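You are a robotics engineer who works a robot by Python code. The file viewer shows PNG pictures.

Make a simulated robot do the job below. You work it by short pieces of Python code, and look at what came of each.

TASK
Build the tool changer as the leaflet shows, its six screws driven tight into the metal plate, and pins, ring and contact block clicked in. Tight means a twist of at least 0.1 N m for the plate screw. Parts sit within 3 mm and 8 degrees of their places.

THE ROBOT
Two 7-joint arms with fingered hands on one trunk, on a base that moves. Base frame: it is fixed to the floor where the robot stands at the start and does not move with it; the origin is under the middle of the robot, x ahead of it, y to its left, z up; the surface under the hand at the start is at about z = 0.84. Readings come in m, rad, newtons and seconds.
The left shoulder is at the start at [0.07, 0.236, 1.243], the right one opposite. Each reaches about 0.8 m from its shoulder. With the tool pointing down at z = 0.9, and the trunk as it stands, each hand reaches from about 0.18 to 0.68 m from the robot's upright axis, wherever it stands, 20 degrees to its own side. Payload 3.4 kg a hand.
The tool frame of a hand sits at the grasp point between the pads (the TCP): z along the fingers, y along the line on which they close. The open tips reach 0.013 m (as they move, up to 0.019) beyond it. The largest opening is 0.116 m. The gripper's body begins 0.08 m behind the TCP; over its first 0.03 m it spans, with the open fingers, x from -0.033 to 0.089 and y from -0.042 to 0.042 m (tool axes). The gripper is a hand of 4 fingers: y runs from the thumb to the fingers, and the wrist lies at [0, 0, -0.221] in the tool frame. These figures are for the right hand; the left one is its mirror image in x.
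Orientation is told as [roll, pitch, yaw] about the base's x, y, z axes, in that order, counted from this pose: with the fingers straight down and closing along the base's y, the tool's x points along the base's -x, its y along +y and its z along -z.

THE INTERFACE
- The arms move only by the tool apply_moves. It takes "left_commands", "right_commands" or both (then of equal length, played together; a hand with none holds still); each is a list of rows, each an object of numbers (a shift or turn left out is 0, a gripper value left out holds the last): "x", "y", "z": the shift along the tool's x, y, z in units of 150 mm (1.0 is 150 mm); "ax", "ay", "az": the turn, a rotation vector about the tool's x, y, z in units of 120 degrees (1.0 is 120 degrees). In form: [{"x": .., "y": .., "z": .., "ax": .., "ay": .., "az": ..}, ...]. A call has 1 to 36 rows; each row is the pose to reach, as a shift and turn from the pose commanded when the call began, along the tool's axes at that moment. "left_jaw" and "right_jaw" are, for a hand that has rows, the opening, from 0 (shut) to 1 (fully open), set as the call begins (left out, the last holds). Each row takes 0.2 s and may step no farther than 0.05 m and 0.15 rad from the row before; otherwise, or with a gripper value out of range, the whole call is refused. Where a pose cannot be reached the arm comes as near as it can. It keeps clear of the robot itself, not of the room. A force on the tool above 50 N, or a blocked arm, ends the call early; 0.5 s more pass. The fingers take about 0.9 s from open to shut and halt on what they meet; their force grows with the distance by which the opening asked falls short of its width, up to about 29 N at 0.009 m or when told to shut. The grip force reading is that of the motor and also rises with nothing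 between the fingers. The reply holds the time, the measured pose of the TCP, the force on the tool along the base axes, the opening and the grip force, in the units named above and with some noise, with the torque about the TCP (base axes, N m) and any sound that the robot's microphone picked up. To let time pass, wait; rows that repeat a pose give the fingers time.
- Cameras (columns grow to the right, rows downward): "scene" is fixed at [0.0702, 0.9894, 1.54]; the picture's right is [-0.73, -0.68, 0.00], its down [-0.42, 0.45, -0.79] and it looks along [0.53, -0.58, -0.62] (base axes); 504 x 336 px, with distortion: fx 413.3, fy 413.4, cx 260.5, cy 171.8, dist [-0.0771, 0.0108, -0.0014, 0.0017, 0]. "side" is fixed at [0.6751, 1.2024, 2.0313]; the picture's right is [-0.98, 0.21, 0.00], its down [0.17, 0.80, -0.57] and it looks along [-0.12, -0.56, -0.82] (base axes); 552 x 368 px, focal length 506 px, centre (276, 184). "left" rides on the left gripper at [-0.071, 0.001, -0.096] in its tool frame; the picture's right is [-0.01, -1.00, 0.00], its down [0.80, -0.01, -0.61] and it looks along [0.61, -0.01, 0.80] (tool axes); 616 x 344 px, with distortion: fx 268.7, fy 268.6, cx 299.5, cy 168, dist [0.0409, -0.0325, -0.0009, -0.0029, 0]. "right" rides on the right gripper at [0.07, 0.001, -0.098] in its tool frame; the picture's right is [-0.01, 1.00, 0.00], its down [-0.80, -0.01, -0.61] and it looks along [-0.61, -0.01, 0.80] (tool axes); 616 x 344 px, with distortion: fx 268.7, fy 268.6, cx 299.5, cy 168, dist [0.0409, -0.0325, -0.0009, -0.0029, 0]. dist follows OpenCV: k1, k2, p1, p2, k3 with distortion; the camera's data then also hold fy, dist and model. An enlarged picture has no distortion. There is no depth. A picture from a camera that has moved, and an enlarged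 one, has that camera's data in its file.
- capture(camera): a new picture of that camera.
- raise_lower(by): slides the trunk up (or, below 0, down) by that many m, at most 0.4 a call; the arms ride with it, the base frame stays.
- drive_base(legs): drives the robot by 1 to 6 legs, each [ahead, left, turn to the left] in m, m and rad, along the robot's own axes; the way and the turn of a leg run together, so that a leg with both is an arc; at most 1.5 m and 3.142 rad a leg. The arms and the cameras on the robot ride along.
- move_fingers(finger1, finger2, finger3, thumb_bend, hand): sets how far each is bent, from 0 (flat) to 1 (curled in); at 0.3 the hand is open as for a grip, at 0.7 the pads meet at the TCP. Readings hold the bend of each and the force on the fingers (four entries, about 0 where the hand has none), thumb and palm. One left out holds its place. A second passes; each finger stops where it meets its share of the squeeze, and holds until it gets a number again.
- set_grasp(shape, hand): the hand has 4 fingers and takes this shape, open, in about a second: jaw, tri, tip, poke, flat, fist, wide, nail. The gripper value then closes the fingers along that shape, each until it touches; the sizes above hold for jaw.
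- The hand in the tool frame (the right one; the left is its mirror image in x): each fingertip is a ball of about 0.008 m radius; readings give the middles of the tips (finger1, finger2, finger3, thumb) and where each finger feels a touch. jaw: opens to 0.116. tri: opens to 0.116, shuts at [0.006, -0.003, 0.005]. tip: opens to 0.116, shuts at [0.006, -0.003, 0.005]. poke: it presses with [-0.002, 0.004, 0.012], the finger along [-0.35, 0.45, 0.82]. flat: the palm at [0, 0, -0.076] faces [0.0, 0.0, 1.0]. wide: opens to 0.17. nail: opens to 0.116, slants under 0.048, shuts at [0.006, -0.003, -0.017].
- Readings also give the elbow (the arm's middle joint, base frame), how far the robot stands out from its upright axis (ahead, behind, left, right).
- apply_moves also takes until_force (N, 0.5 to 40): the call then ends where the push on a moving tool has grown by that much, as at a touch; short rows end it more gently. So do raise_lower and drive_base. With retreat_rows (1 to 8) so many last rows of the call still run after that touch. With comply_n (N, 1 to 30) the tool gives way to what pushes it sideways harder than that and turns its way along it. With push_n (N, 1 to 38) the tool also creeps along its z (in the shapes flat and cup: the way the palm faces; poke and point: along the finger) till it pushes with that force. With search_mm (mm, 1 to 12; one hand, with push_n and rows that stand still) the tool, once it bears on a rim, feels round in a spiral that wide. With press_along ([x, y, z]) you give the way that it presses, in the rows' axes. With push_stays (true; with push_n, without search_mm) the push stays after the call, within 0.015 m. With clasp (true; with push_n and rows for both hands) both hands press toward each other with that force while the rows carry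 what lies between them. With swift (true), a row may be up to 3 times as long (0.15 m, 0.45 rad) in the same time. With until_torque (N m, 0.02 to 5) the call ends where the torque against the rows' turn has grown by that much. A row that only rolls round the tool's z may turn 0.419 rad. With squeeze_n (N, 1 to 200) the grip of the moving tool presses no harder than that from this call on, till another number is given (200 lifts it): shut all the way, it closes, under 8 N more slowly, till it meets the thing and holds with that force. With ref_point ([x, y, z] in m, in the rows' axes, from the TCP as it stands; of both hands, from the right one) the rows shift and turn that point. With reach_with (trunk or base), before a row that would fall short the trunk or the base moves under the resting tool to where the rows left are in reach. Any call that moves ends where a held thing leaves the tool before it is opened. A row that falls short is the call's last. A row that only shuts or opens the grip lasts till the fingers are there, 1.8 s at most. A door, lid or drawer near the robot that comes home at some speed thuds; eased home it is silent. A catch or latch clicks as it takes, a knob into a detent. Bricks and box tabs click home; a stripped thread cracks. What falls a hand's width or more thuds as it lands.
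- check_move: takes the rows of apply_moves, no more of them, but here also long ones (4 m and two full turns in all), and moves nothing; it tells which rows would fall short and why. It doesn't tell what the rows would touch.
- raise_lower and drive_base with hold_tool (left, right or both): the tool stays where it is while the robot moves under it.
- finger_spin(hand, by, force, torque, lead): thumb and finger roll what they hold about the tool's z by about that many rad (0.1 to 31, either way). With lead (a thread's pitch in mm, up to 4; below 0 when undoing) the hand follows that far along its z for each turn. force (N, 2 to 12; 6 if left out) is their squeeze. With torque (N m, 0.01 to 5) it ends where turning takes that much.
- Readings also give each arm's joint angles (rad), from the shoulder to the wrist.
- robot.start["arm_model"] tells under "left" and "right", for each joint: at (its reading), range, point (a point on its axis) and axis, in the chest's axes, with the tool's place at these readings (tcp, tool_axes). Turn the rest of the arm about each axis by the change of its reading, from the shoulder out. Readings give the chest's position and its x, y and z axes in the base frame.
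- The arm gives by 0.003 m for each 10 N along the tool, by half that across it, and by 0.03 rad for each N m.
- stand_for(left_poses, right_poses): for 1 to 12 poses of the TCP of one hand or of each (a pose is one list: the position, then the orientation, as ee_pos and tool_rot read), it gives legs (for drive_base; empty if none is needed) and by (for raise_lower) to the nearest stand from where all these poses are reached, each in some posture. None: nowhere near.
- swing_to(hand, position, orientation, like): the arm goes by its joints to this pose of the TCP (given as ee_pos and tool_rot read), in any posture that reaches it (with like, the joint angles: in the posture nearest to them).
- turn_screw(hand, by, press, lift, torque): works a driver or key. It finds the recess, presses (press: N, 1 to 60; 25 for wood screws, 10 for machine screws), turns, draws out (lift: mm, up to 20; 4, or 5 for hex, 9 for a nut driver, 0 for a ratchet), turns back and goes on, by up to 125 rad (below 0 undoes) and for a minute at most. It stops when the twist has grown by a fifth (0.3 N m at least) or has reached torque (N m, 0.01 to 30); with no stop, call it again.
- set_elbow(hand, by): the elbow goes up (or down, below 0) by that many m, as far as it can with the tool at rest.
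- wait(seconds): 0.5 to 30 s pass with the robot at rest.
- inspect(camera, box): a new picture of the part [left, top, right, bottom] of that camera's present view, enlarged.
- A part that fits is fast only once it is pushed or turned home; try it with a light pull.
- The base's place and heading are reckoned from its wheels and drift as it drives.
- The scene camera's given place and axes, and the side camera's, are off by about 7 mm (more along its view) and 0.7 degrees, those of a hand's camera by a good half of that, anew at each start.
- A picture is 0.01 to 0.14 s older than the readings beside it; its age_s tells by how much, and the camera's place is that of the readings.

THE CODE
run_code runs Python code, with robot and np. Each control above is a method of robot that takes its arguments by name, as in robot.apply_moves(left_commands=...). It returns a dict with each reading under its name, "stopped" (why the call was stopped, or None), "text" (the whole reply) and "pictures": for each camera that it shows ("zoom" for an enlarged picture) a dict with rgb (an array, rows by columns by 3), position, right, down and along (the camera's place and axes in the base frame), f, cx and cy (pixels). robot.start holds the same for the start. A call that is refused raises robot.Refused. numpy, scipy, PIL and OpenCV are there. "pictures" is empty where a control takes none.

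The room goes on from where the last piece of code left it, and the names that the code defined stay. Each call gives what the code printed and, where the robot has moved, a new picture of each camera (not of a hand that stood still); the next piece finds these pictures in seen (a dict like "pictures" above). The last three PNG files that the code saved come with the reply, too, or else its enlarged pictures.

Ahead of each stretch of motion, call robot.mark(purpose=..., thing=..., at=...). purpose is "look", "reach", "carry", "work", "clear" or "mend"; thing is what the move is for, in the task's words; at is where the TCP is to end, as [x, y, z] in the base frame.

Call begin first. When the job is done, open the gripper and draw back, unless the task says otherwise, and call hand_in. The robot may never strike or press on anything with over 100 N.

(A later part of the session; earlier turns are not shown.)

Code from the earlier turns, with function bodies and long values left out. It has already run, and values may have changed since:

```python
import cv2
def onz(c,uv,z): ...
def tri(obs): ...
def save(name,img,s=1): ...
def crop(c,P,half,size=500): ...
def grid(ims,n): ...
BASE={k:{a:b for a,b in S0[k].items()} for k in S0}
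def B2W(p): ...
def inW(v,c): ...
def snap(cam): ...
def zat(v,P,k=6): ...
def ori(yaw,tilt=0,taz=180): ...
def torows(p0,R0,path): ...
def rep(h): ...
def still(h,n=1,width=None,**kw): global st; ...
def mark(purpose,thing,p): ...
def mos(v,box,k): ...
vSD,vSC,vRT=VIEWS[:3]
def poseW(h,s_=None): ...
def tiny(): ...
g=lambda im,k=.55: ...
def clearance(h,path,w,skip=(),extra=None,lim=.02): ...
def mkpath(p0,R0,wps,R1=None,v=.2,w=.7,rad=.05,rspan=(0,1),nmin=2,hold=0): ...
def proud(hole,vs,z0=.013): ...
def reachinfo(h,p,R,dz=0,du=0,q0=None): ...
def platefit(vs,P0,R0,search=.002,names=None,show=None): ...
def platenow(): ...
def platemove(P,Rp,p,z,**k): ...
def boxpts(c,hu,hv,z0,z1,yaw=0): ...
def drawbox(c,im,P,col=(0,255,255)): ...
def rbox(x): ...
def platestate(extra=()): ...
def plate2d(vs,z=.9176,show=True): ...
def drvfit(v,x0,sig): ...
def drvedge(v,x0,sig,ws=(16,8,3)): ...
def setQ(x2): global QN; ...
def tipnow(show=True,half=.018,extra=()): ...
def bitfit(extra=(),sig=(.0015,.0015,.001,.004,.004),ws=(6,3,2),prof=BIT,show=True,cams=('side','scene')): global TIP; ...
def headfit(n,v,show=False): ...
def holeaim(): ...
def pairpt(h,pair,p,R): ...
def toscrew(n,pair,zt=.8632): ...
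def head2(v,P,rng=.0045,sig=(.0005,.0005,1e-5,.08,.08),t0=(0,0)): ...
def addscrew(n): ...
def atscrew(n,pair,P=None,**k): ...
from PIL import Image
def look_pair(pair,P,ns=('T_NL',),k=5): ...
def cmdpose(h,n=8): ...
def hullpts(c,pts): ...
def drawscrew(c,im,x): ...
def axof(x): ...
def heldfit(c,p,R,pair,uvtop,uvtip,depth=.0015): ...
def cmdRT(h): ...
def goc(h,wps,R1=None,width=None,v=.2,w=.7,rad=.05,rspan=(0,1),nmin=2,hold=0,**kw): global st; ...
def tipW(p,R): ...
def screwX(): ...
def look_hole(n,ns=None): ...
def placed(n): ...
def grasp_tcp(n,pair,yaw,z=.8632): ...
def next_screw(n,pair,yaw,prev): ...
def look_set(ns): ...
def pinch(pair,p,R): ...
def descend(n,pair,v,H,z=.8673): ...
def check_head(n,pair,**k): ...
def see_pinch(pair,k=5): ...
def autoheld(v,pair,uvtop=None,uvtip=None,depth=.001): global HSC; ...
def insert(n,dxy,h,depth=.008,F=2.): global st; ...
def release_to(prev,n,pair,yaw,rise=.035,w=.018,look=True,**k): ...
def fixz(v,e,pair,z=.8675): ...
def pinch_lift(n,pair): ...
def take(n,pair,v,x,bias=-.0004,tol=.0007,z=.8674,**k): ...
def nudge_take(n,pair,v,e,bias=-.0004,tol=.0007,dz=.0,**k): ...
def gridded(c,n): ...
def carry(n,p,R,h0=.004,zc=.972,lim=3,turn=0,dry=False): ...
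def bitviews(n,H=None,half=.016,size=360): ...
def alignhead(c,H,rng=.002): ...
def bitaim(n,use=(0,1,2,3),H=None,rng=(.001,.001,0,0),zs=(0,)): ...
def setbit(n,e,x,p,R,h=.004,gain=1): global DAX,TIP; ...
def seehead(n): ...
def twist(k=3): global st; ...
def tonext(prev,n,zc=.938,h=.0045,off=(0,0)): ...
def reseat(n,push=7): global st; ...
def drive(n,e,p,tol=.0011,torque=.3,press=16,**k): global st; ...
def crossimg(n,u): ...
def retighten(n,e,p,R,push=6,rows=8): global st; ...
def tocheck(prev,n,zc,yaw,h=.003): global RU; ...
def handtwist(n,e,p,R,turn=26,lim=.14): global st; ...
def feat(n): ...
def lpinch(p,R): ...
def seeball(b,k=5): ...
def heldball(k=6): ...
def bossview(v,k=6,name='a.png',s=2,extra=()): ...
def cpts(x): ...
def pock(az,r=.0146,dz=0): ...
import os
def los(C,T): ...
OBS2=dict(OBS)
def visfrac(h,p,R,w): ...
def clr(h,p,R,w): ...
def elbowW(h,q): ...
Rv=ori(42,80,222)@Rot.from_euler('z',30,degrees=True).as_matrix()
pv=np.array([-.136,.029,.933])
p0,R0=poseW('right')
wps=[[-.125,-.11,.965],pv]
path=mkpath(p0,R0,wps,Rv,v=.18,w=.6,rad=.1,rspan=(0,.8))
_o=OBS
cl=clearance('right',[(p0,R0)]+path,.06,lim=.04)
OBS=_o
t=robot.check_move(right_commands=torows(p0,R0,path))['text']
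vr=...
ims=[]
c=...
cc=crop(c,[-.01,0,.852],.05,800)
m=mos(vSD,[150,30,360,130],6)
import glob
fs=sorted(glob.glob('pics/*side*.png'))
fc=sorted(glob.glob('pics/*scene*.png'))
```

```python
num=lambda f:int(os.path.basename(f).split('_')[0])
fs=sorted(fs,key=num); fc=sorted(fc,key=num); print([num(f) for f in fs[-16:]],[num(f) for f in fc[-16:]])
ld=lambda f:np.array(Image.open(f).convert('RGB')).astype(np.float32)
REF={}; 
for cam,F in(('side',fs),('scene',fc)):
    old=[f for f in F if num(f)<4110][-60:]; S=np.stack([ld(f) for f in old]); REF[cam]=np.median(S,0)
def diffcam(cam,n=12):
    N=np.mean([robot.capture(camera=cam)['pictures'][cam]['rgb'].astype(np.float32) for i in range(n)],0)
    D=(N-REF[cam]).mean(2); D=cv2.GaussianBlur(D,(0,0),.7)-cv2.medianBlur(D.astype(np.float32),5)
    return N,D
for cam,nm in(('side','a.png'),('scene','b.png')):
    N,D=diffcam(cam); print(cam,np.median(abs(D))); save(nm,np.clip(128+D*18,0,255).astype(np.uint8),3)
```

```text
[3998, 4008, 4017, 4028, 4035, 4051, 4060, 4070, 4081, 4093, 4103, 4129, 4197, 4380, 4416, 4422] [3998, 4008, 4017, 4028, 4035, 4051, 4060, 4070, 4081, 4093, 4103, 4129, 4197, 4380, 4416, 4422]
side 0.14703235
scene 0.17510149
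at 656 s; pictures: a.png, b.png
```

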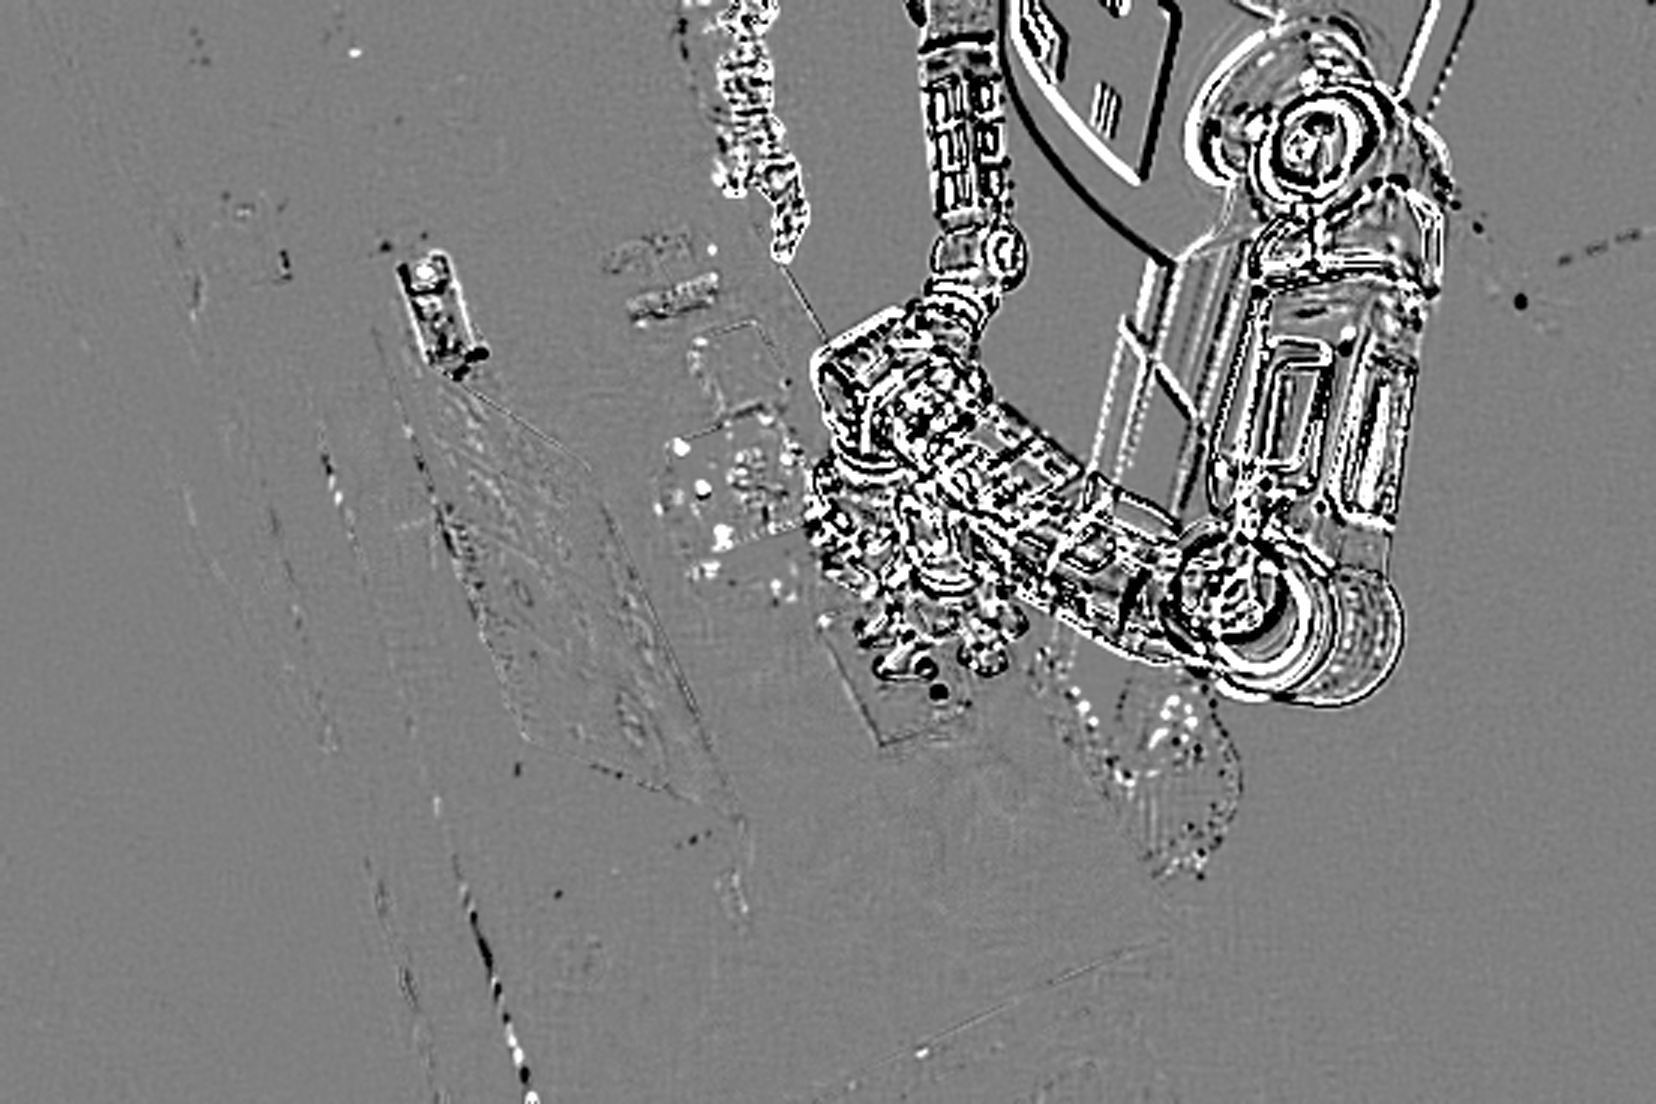

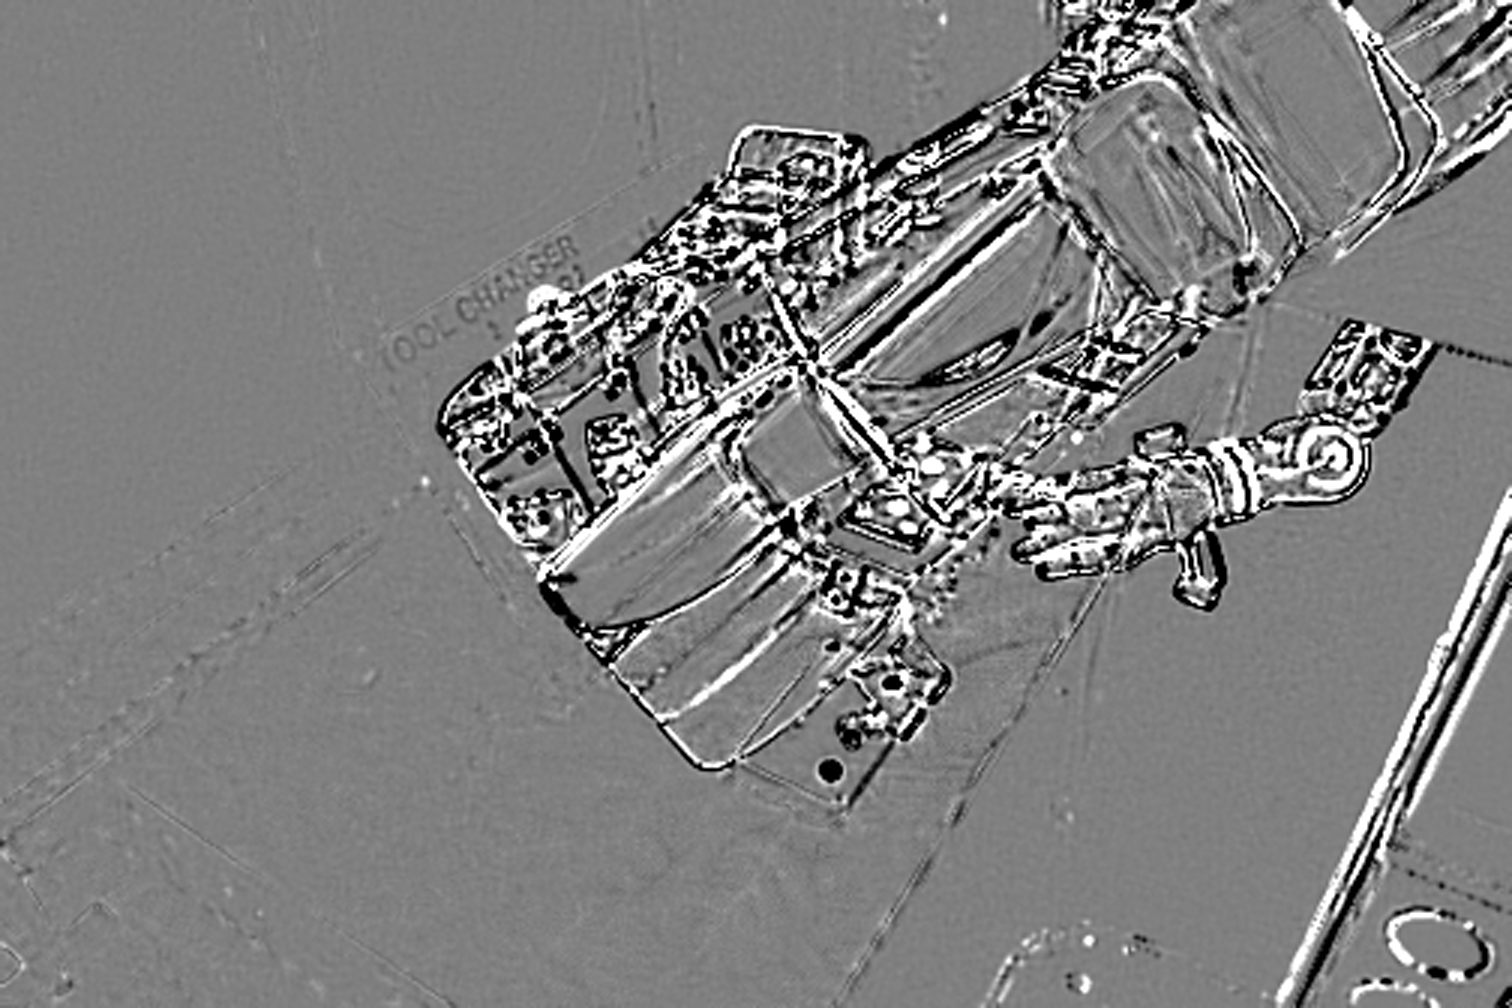

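```python
ims=[]
for x,y in[(507,100),(118,22),(237,83),(307,337),(390,240),(130,82)]:
    x=np.clip(x,35,517);y=np.clip(y,23,345)
    c=robot.inspect(camera='side',box=[x-35,y-23,x+35,y+23])['pictures']['zoom']; ims.append(g(c['rgb'],.65))
save('a.png',grid(ims,3)); tiny()
```

```text
at 656 s; pictures: a.png, t.png
```

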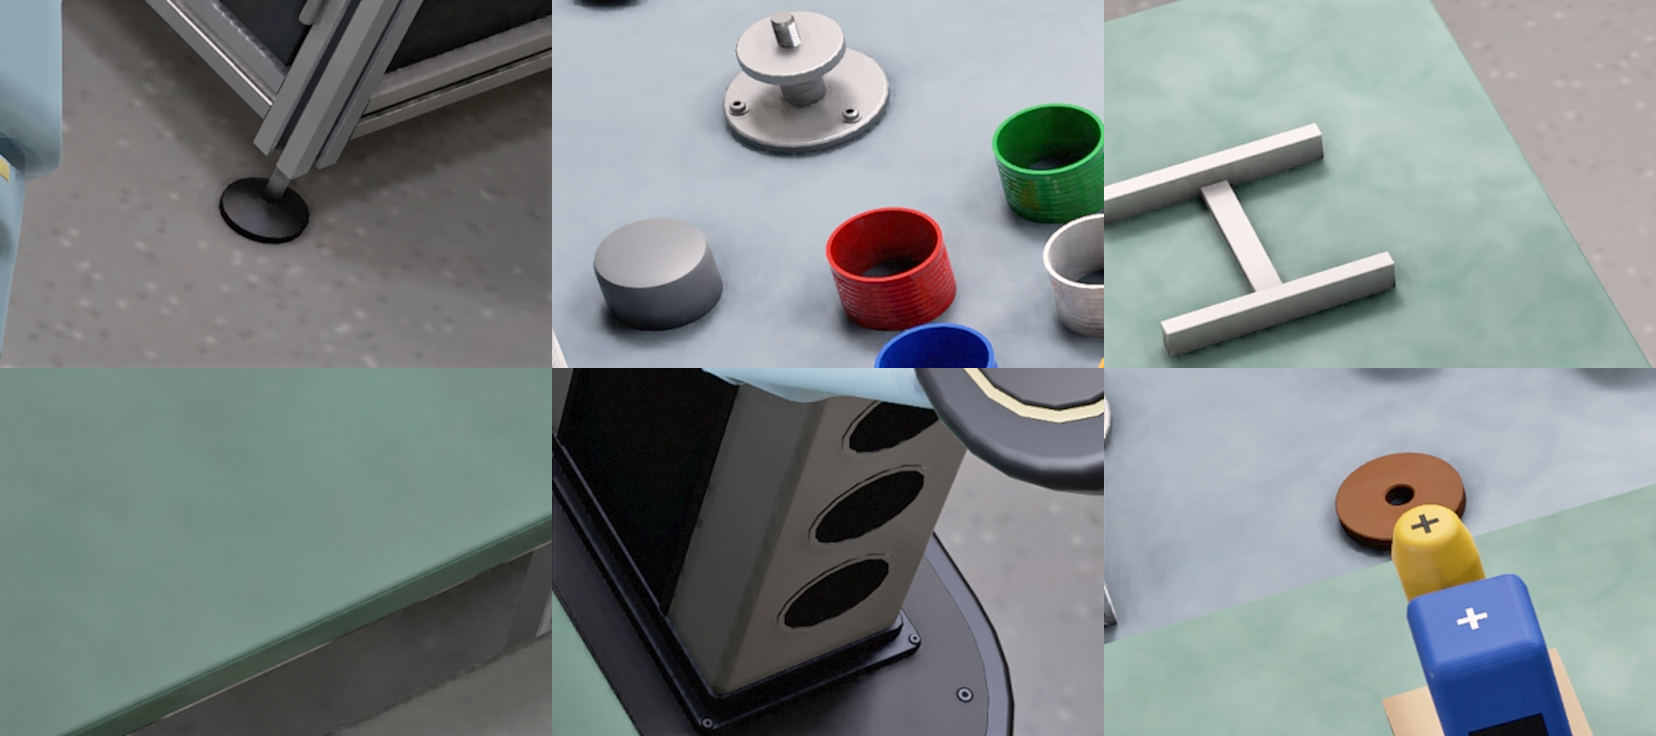

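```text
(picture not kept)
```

```python
print([k for k in robot.start if 'sound' in k or 'hear' in k], list(robot.start)[:60])
b=inW(vSD,BASE['side']); print('side cam',b['position']); b2=inW(vSC,BASE['scene']); print('scene cam',b2['position'])
for nm,px,z in [('tabFR',(207/3,303/3),.8408),('sillcorner',(293/3,368/3),.90),('blk1',(390/3,300/3),.90),('blk2',(512/3,412/3),.90),('lfbase1',(398/3,528/3),.843),('lfbase2',(527/3,905/3),.843),('cabfoot',(506,103),0),('baseL',(413,255),.25)]:
    print(nm,np.round(onz(b,np.array(px,float),z),3))
for nm,px,z in [('leg1',(1105/3.13,835/3.13),0),('leg2',(1270/3.13,468/3.13),0)]: print(nm,np.round(onz(b2,np.array(px,float),z),3))
```

```text
[] ['stopped', 'text', 't', 'left_ee_pos', 'left_tool_rot', 'left_force', 'left_wrist_torque', 'left_gripper_width', 'left_finger_force', 'left_shape', 'left_bend', 'left_finger forces', 'left_fingertips', 'left_joint angles', 'left_elbow', 'right_ee_pos', 'right_tool_rot', 'right_force', 'right_wrist_torque', 'right_gripper_width', 'right_finger_force', 'right_shape', 'right_bend', 'right_finger forces', 'right_fingertips', 'right_joint angles', 'right_elbow', 'trunk travel left (down, up)', 'robot x, y, heading', 'stands out', 'chest position', 'chest axes', 'pictures', 'arm_model']
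side cam [0.28   0.8253 2.0319]
scene cam [-0.354   0.7435  1.5384]
tabFR [ 0.425 -0.517  0.841]
sillcorner [ 0.357 -0.325  0.9  ]
blk1 [ 0.244 -0.377  0.9  ]
blk2 [ 0.174 -0.18   0.9  ]
lfbase1 [ 0.313 -0.134  0.843]
lfbase2 [0.314 0.285 0.843]
cabfoot [-1.678 -0.464  0.   ]
baseL [-0.577  0.209  0.25 ]
leg1 [-0.079 -0.494  0.   ]
leg2 [-0.027 -1.534  0.   ]
at 656 s; pictures: none, as the robot has not moved
```

```python
Rv=ori(10); pv=np.array([-.28,-.27,.70]); p0,R0=poseW('right'); wps=[[-.17,-.14,.95],[-.28,-.26,.90],pv]
path=mkpath(p0,R0,wps,Rv,v=.2,w=.6,rad=.08,rspan=(.1,.75)); 
_o=OBS; OBS=OBS2; cl=clearance('right',[(p0,R0)]+path,.05,lim=.05); OBS=_o
t=robot.check_move(right_commands=torows(p0,R0,path))['text']; print(len(path),t)
if t.startswith('every') and min(x[0] for x in cl.values())>10:
    mark('mend','steel ball 1',pv)
    st=robot.apply_moves(right_commands=torows(p0,R0,path),right_jaw=0.01); rep('right')
    vr=snap('right'); m=mos(vr,[0,0,616,310],3); save('a.png',g(m['rgb'],.6))
```

```text
clearance {'table': (44.6, 0.0, -35), 'fixture': (47.3, 0.0, 4), 'rails': (44.5, 0.0, 4), 'plate': (47.3, 0.0, 4), 'socket': (30.3, 0.0, 4), 'column': (26.2, 0.05, -115), 'chest': (47.8, 0.18, -221)}
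19 every row is in reach
right fingertips at the last pose, as now bent (base frame): [[0.323, 0.039, 0.695], [0.358, 0.053, 0.695], [0.384, -0.008, 0.695], [0.349, -0.022, 0.695]]
right t 660.4 W [-280.  -271.3  699.1] rpy [ 0.12  0.17 10.23] F [ 0.6 -0.3  0.5] T [-0.03 -0.02  0.04] w 0.0001 ff [0.1, 0.0, 0.0, 0.0, 0.0, 0.0] stop None
   tips [[18.2, 6.0, 4.4], [-19.3, 5.3, 4.7], [-19.4, -3.6, 3.2], [19.2, -3.1, 3.4]] q [-0.218, 0.843, -1.141, 1.304, 0.246, -0.457, -0.696] elbow [-0.34 -0.36  1.21] chest z 1.4052
   > right joints allow a turn about the tool's z of: [4.538, -3.665]
   > stops so far: 1, the hardest at 62 N
at 660 s; pictures: scene, right, side, a.png
```

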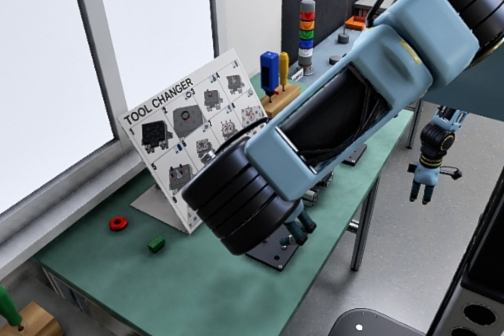

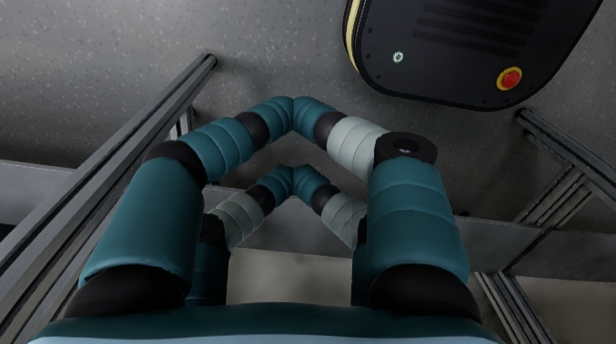

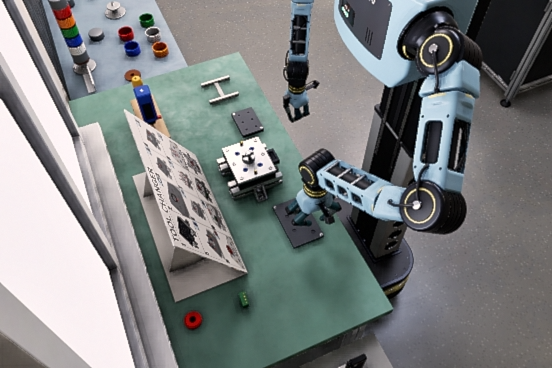

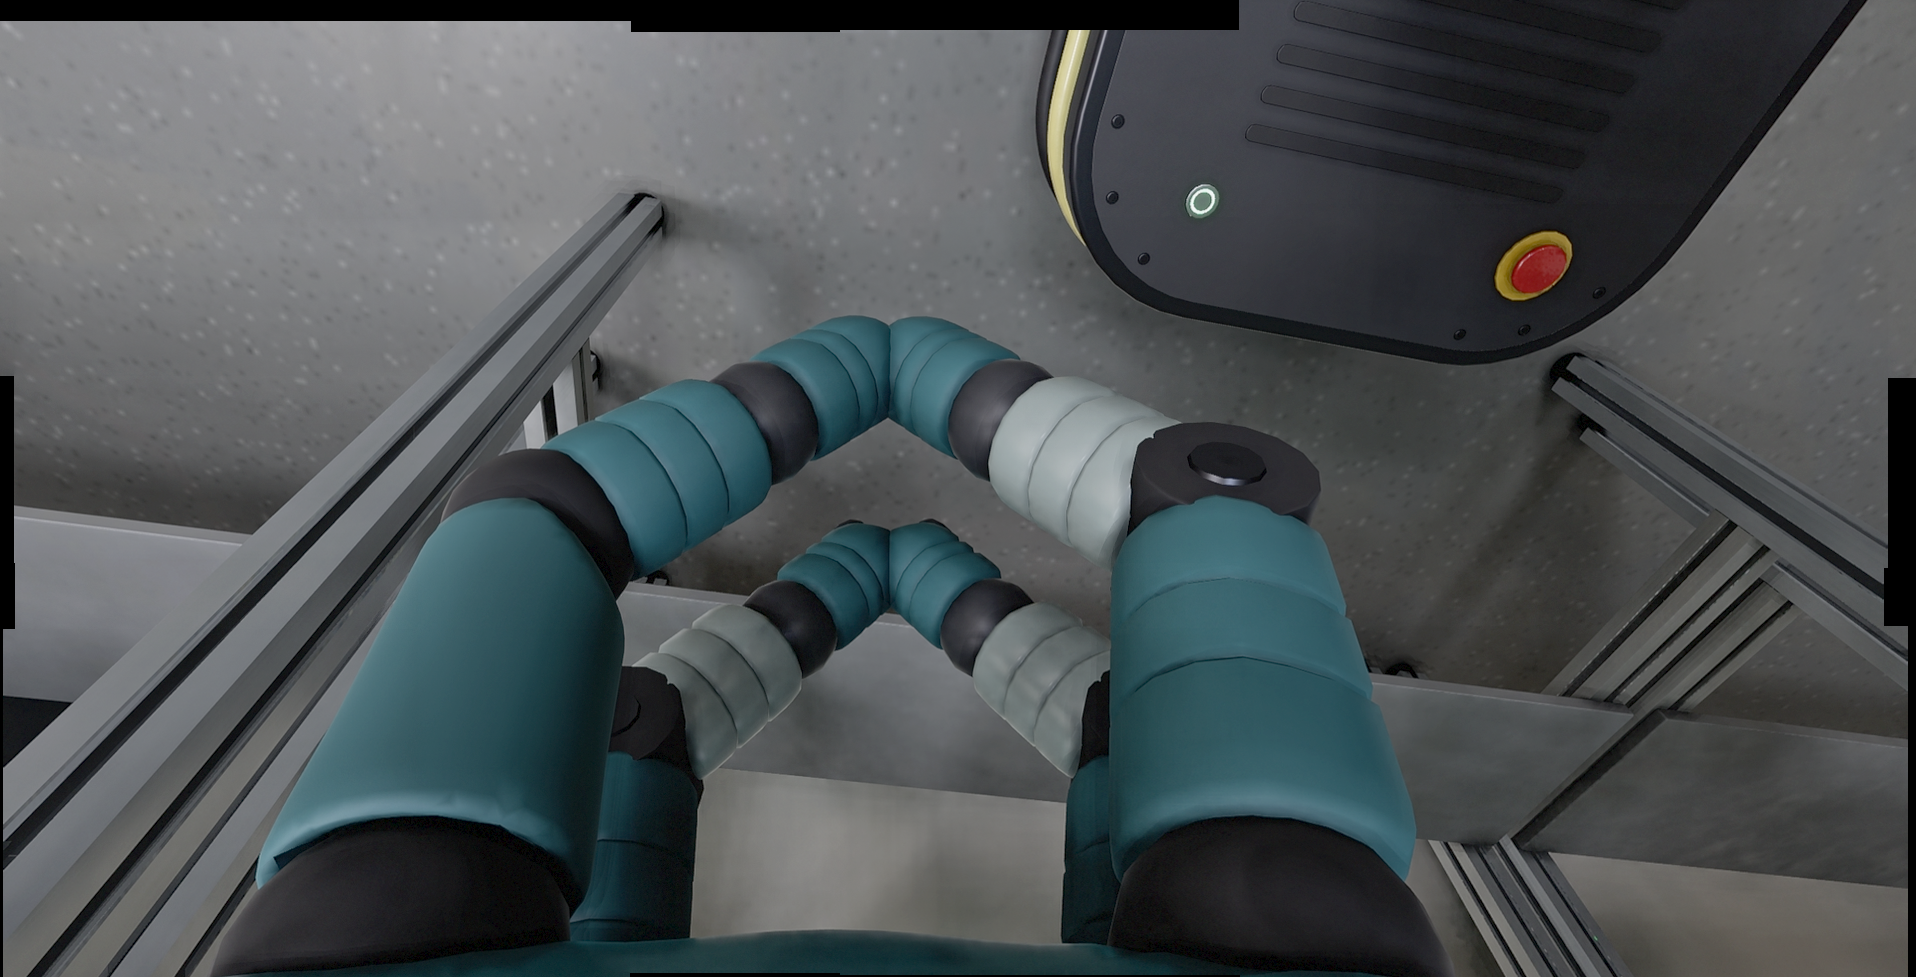

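```python
m0=mos(vr,[0,0,616,250],6)
still('right',1,.116)
vr=snap('right'); m1=mos(vr,[130,0,480,250],5); save('a.png',g(m1['rgb'],.55))
H,W=m0['rgb'].shape[:2]; save('b.png',g(m0['rgb'][:,:W//3+100],.55)); save('c.png',g(m0['rgb'][:,2*W//3-200:],.5))
```

```text
right t 662.1 W [-279.5 -271.7  698.9] rpy [ 0.05  0.2  10.21] F [-0.7  0.4 -0.7] T [-0.01 -0.01 -0.01] w 0.1158 ff [0.1, 0.0, 0.1, 0.0, 0.0, 0.0] stop None
   tips [[18.7, 65.7, 4.7], [-18.5, 67.4, 4.9], [-18.9, -66.1, 4.1], [18.9, -66.1, 4.5]] q [-0.216, 0.843, -1.141, 1.302, 0.246, -0.459, -0.698] elbow [-0.34 -0.36  1.21] chest z 1.4052
   > left_mean force: [-0.12, -0.13, 0.09]
   > right_mean force: [0.01, -0.14, 0.12]
   > right joints allow a turn about the tool's z of: [4.538, -3.665]
   > stops so far: 1, the hardest at 62 N
at 662 s; pictures: scene, right, side, a.png, b.png, c.png
```

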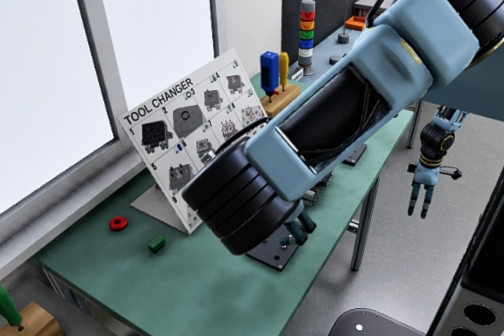

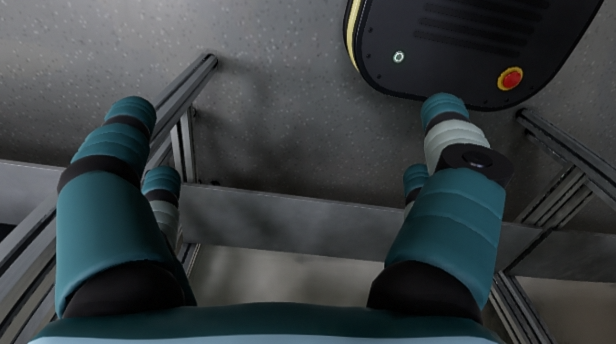

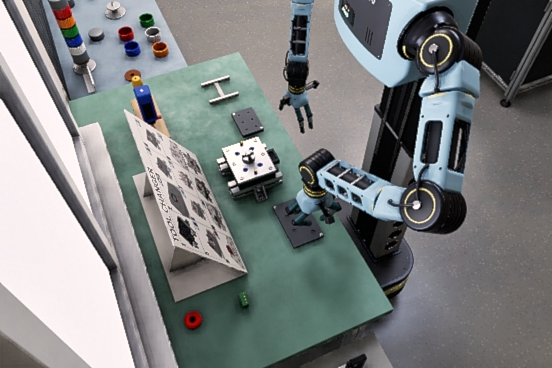

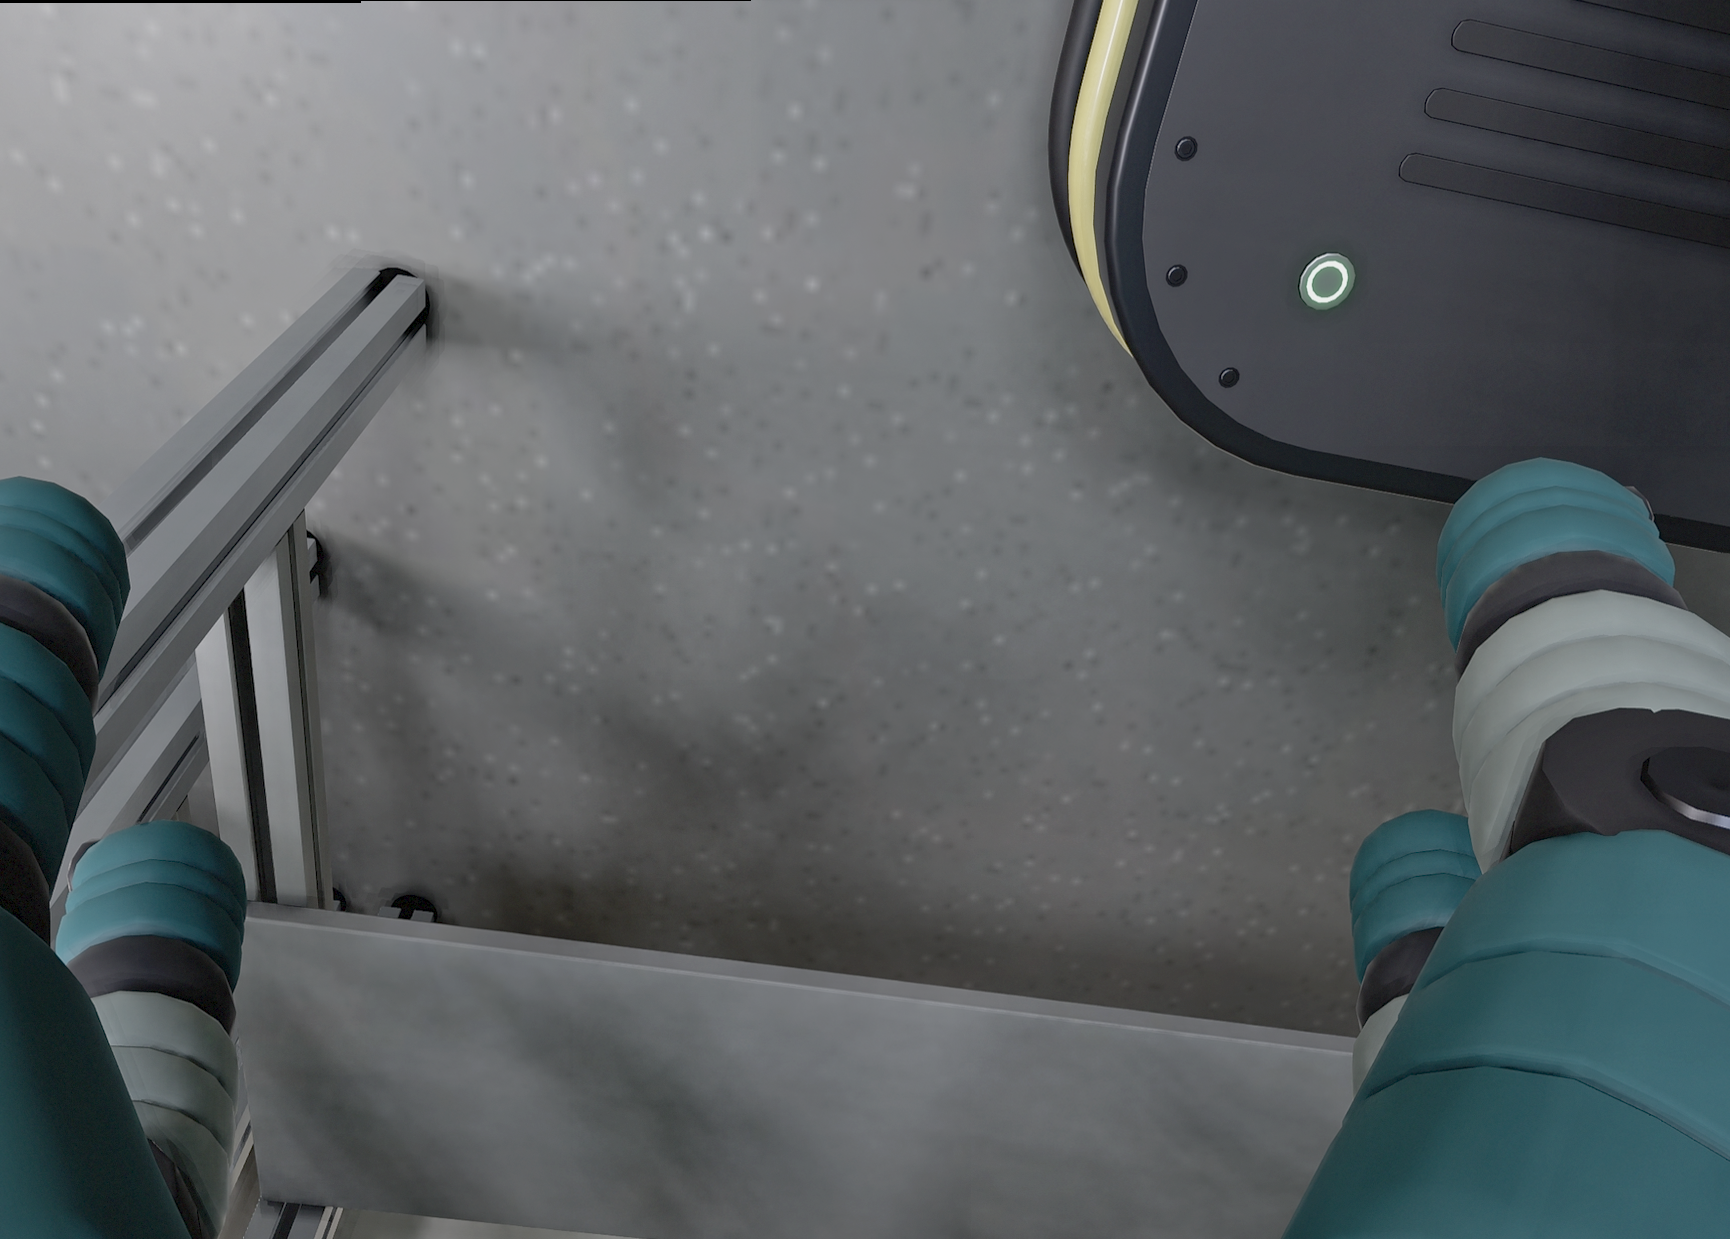

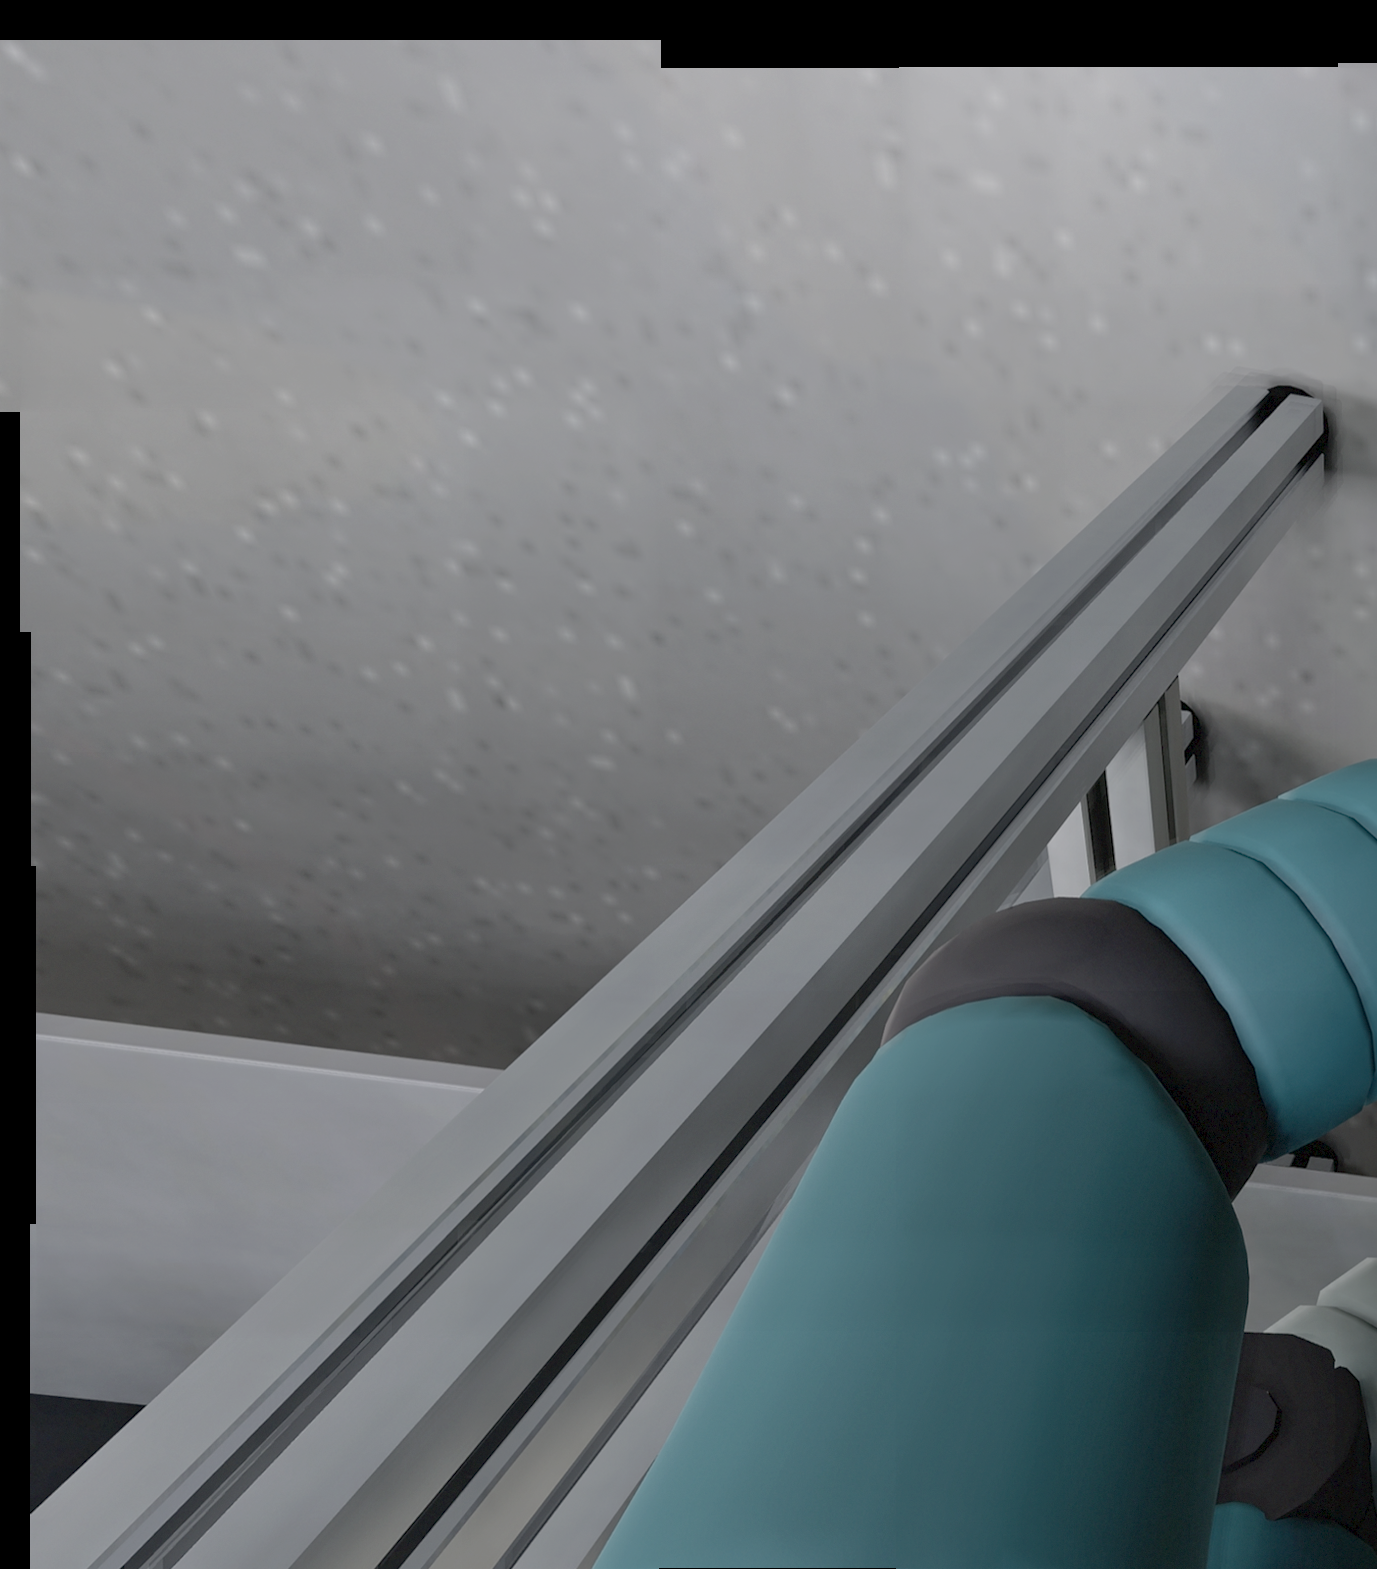

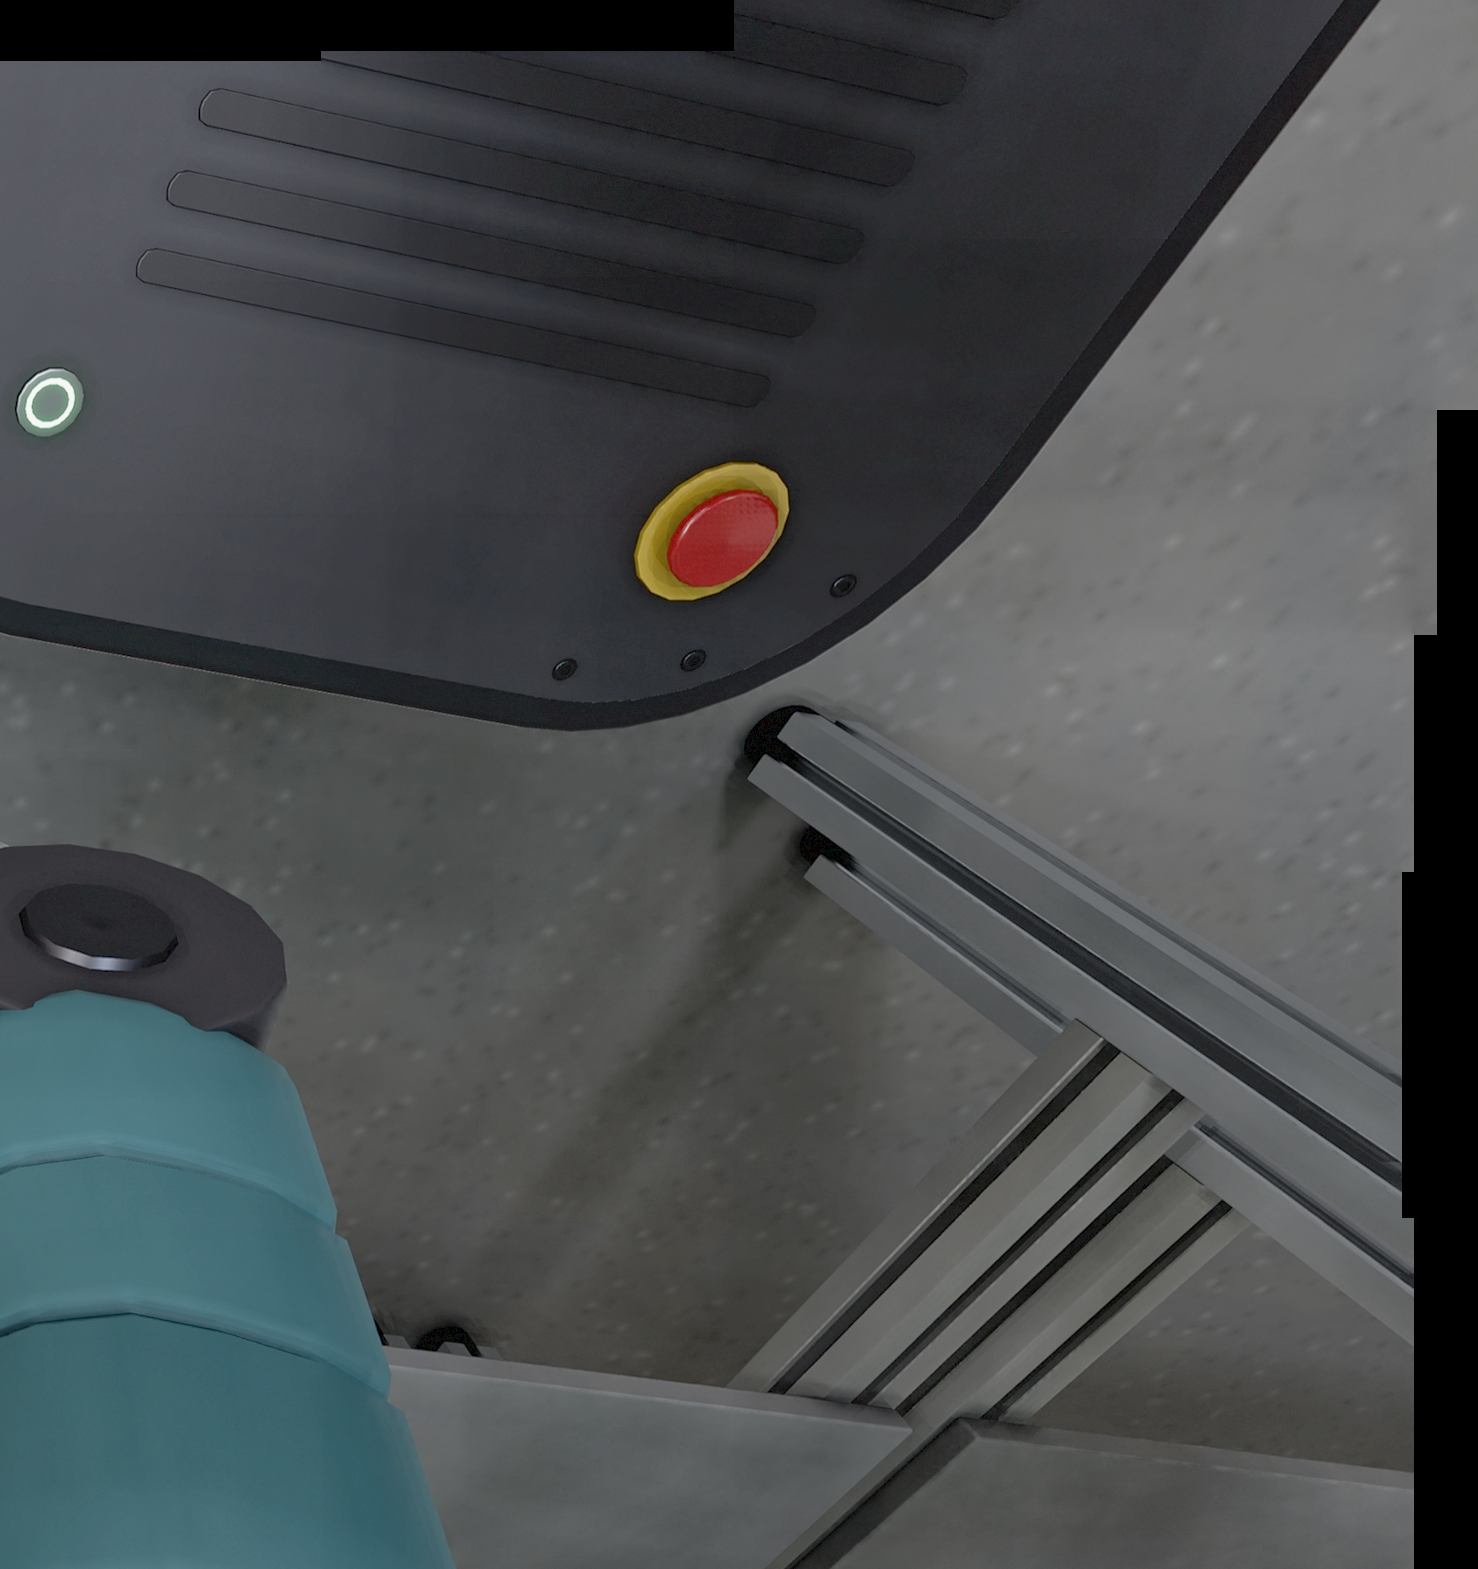

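```python
b=inW(vSD,BASE['side']); b2=inW(vSC,BASE['scene'])
for z in(.76,.80,.84): print(z,'tower',np.round(onz(b,np.array([253/3,203/3]),z),3),'orange',np.round(onz(b,np.array([481/3,160/3]),z),3),'edge',np.round(onz(b,np.array([563/3,198/3]),z),3))
print('tower top',np.round(tri([b,b2],[np.array([170/3,5/3]),np.array([963/3.13,30/3.13])])[0],3) if 0 else '')
c=zat(vSC,np.array([.39,.45,.86]),4); save('a.png',g(c['rgb'],.6),2)
c=zat(vSD,np.array([.39,-.3,.88]),4); save('b.png',g(c['rgb'],.6),2)
```

```text
0.76 tower [ 0.351 -0.756  0.76 ] orange [ 0.074 -0.718  0.76 ] edge [ 0.002 -0.609  0.76 ]
0.8 tower [ 0.349 -0.706  0.8  ] orange [ 0.081 -0.669  0.8  ] edge [ 0.011 -0.564  0.8  ]
0.84 tower [ 0.347 -0.656  0.84 ] orange [ 0.087 -0.621  0.84 ] edge [ 0.019 -0.519  0.84 ]
tower top 
at 662 s; pictures: a.png, b.png
```

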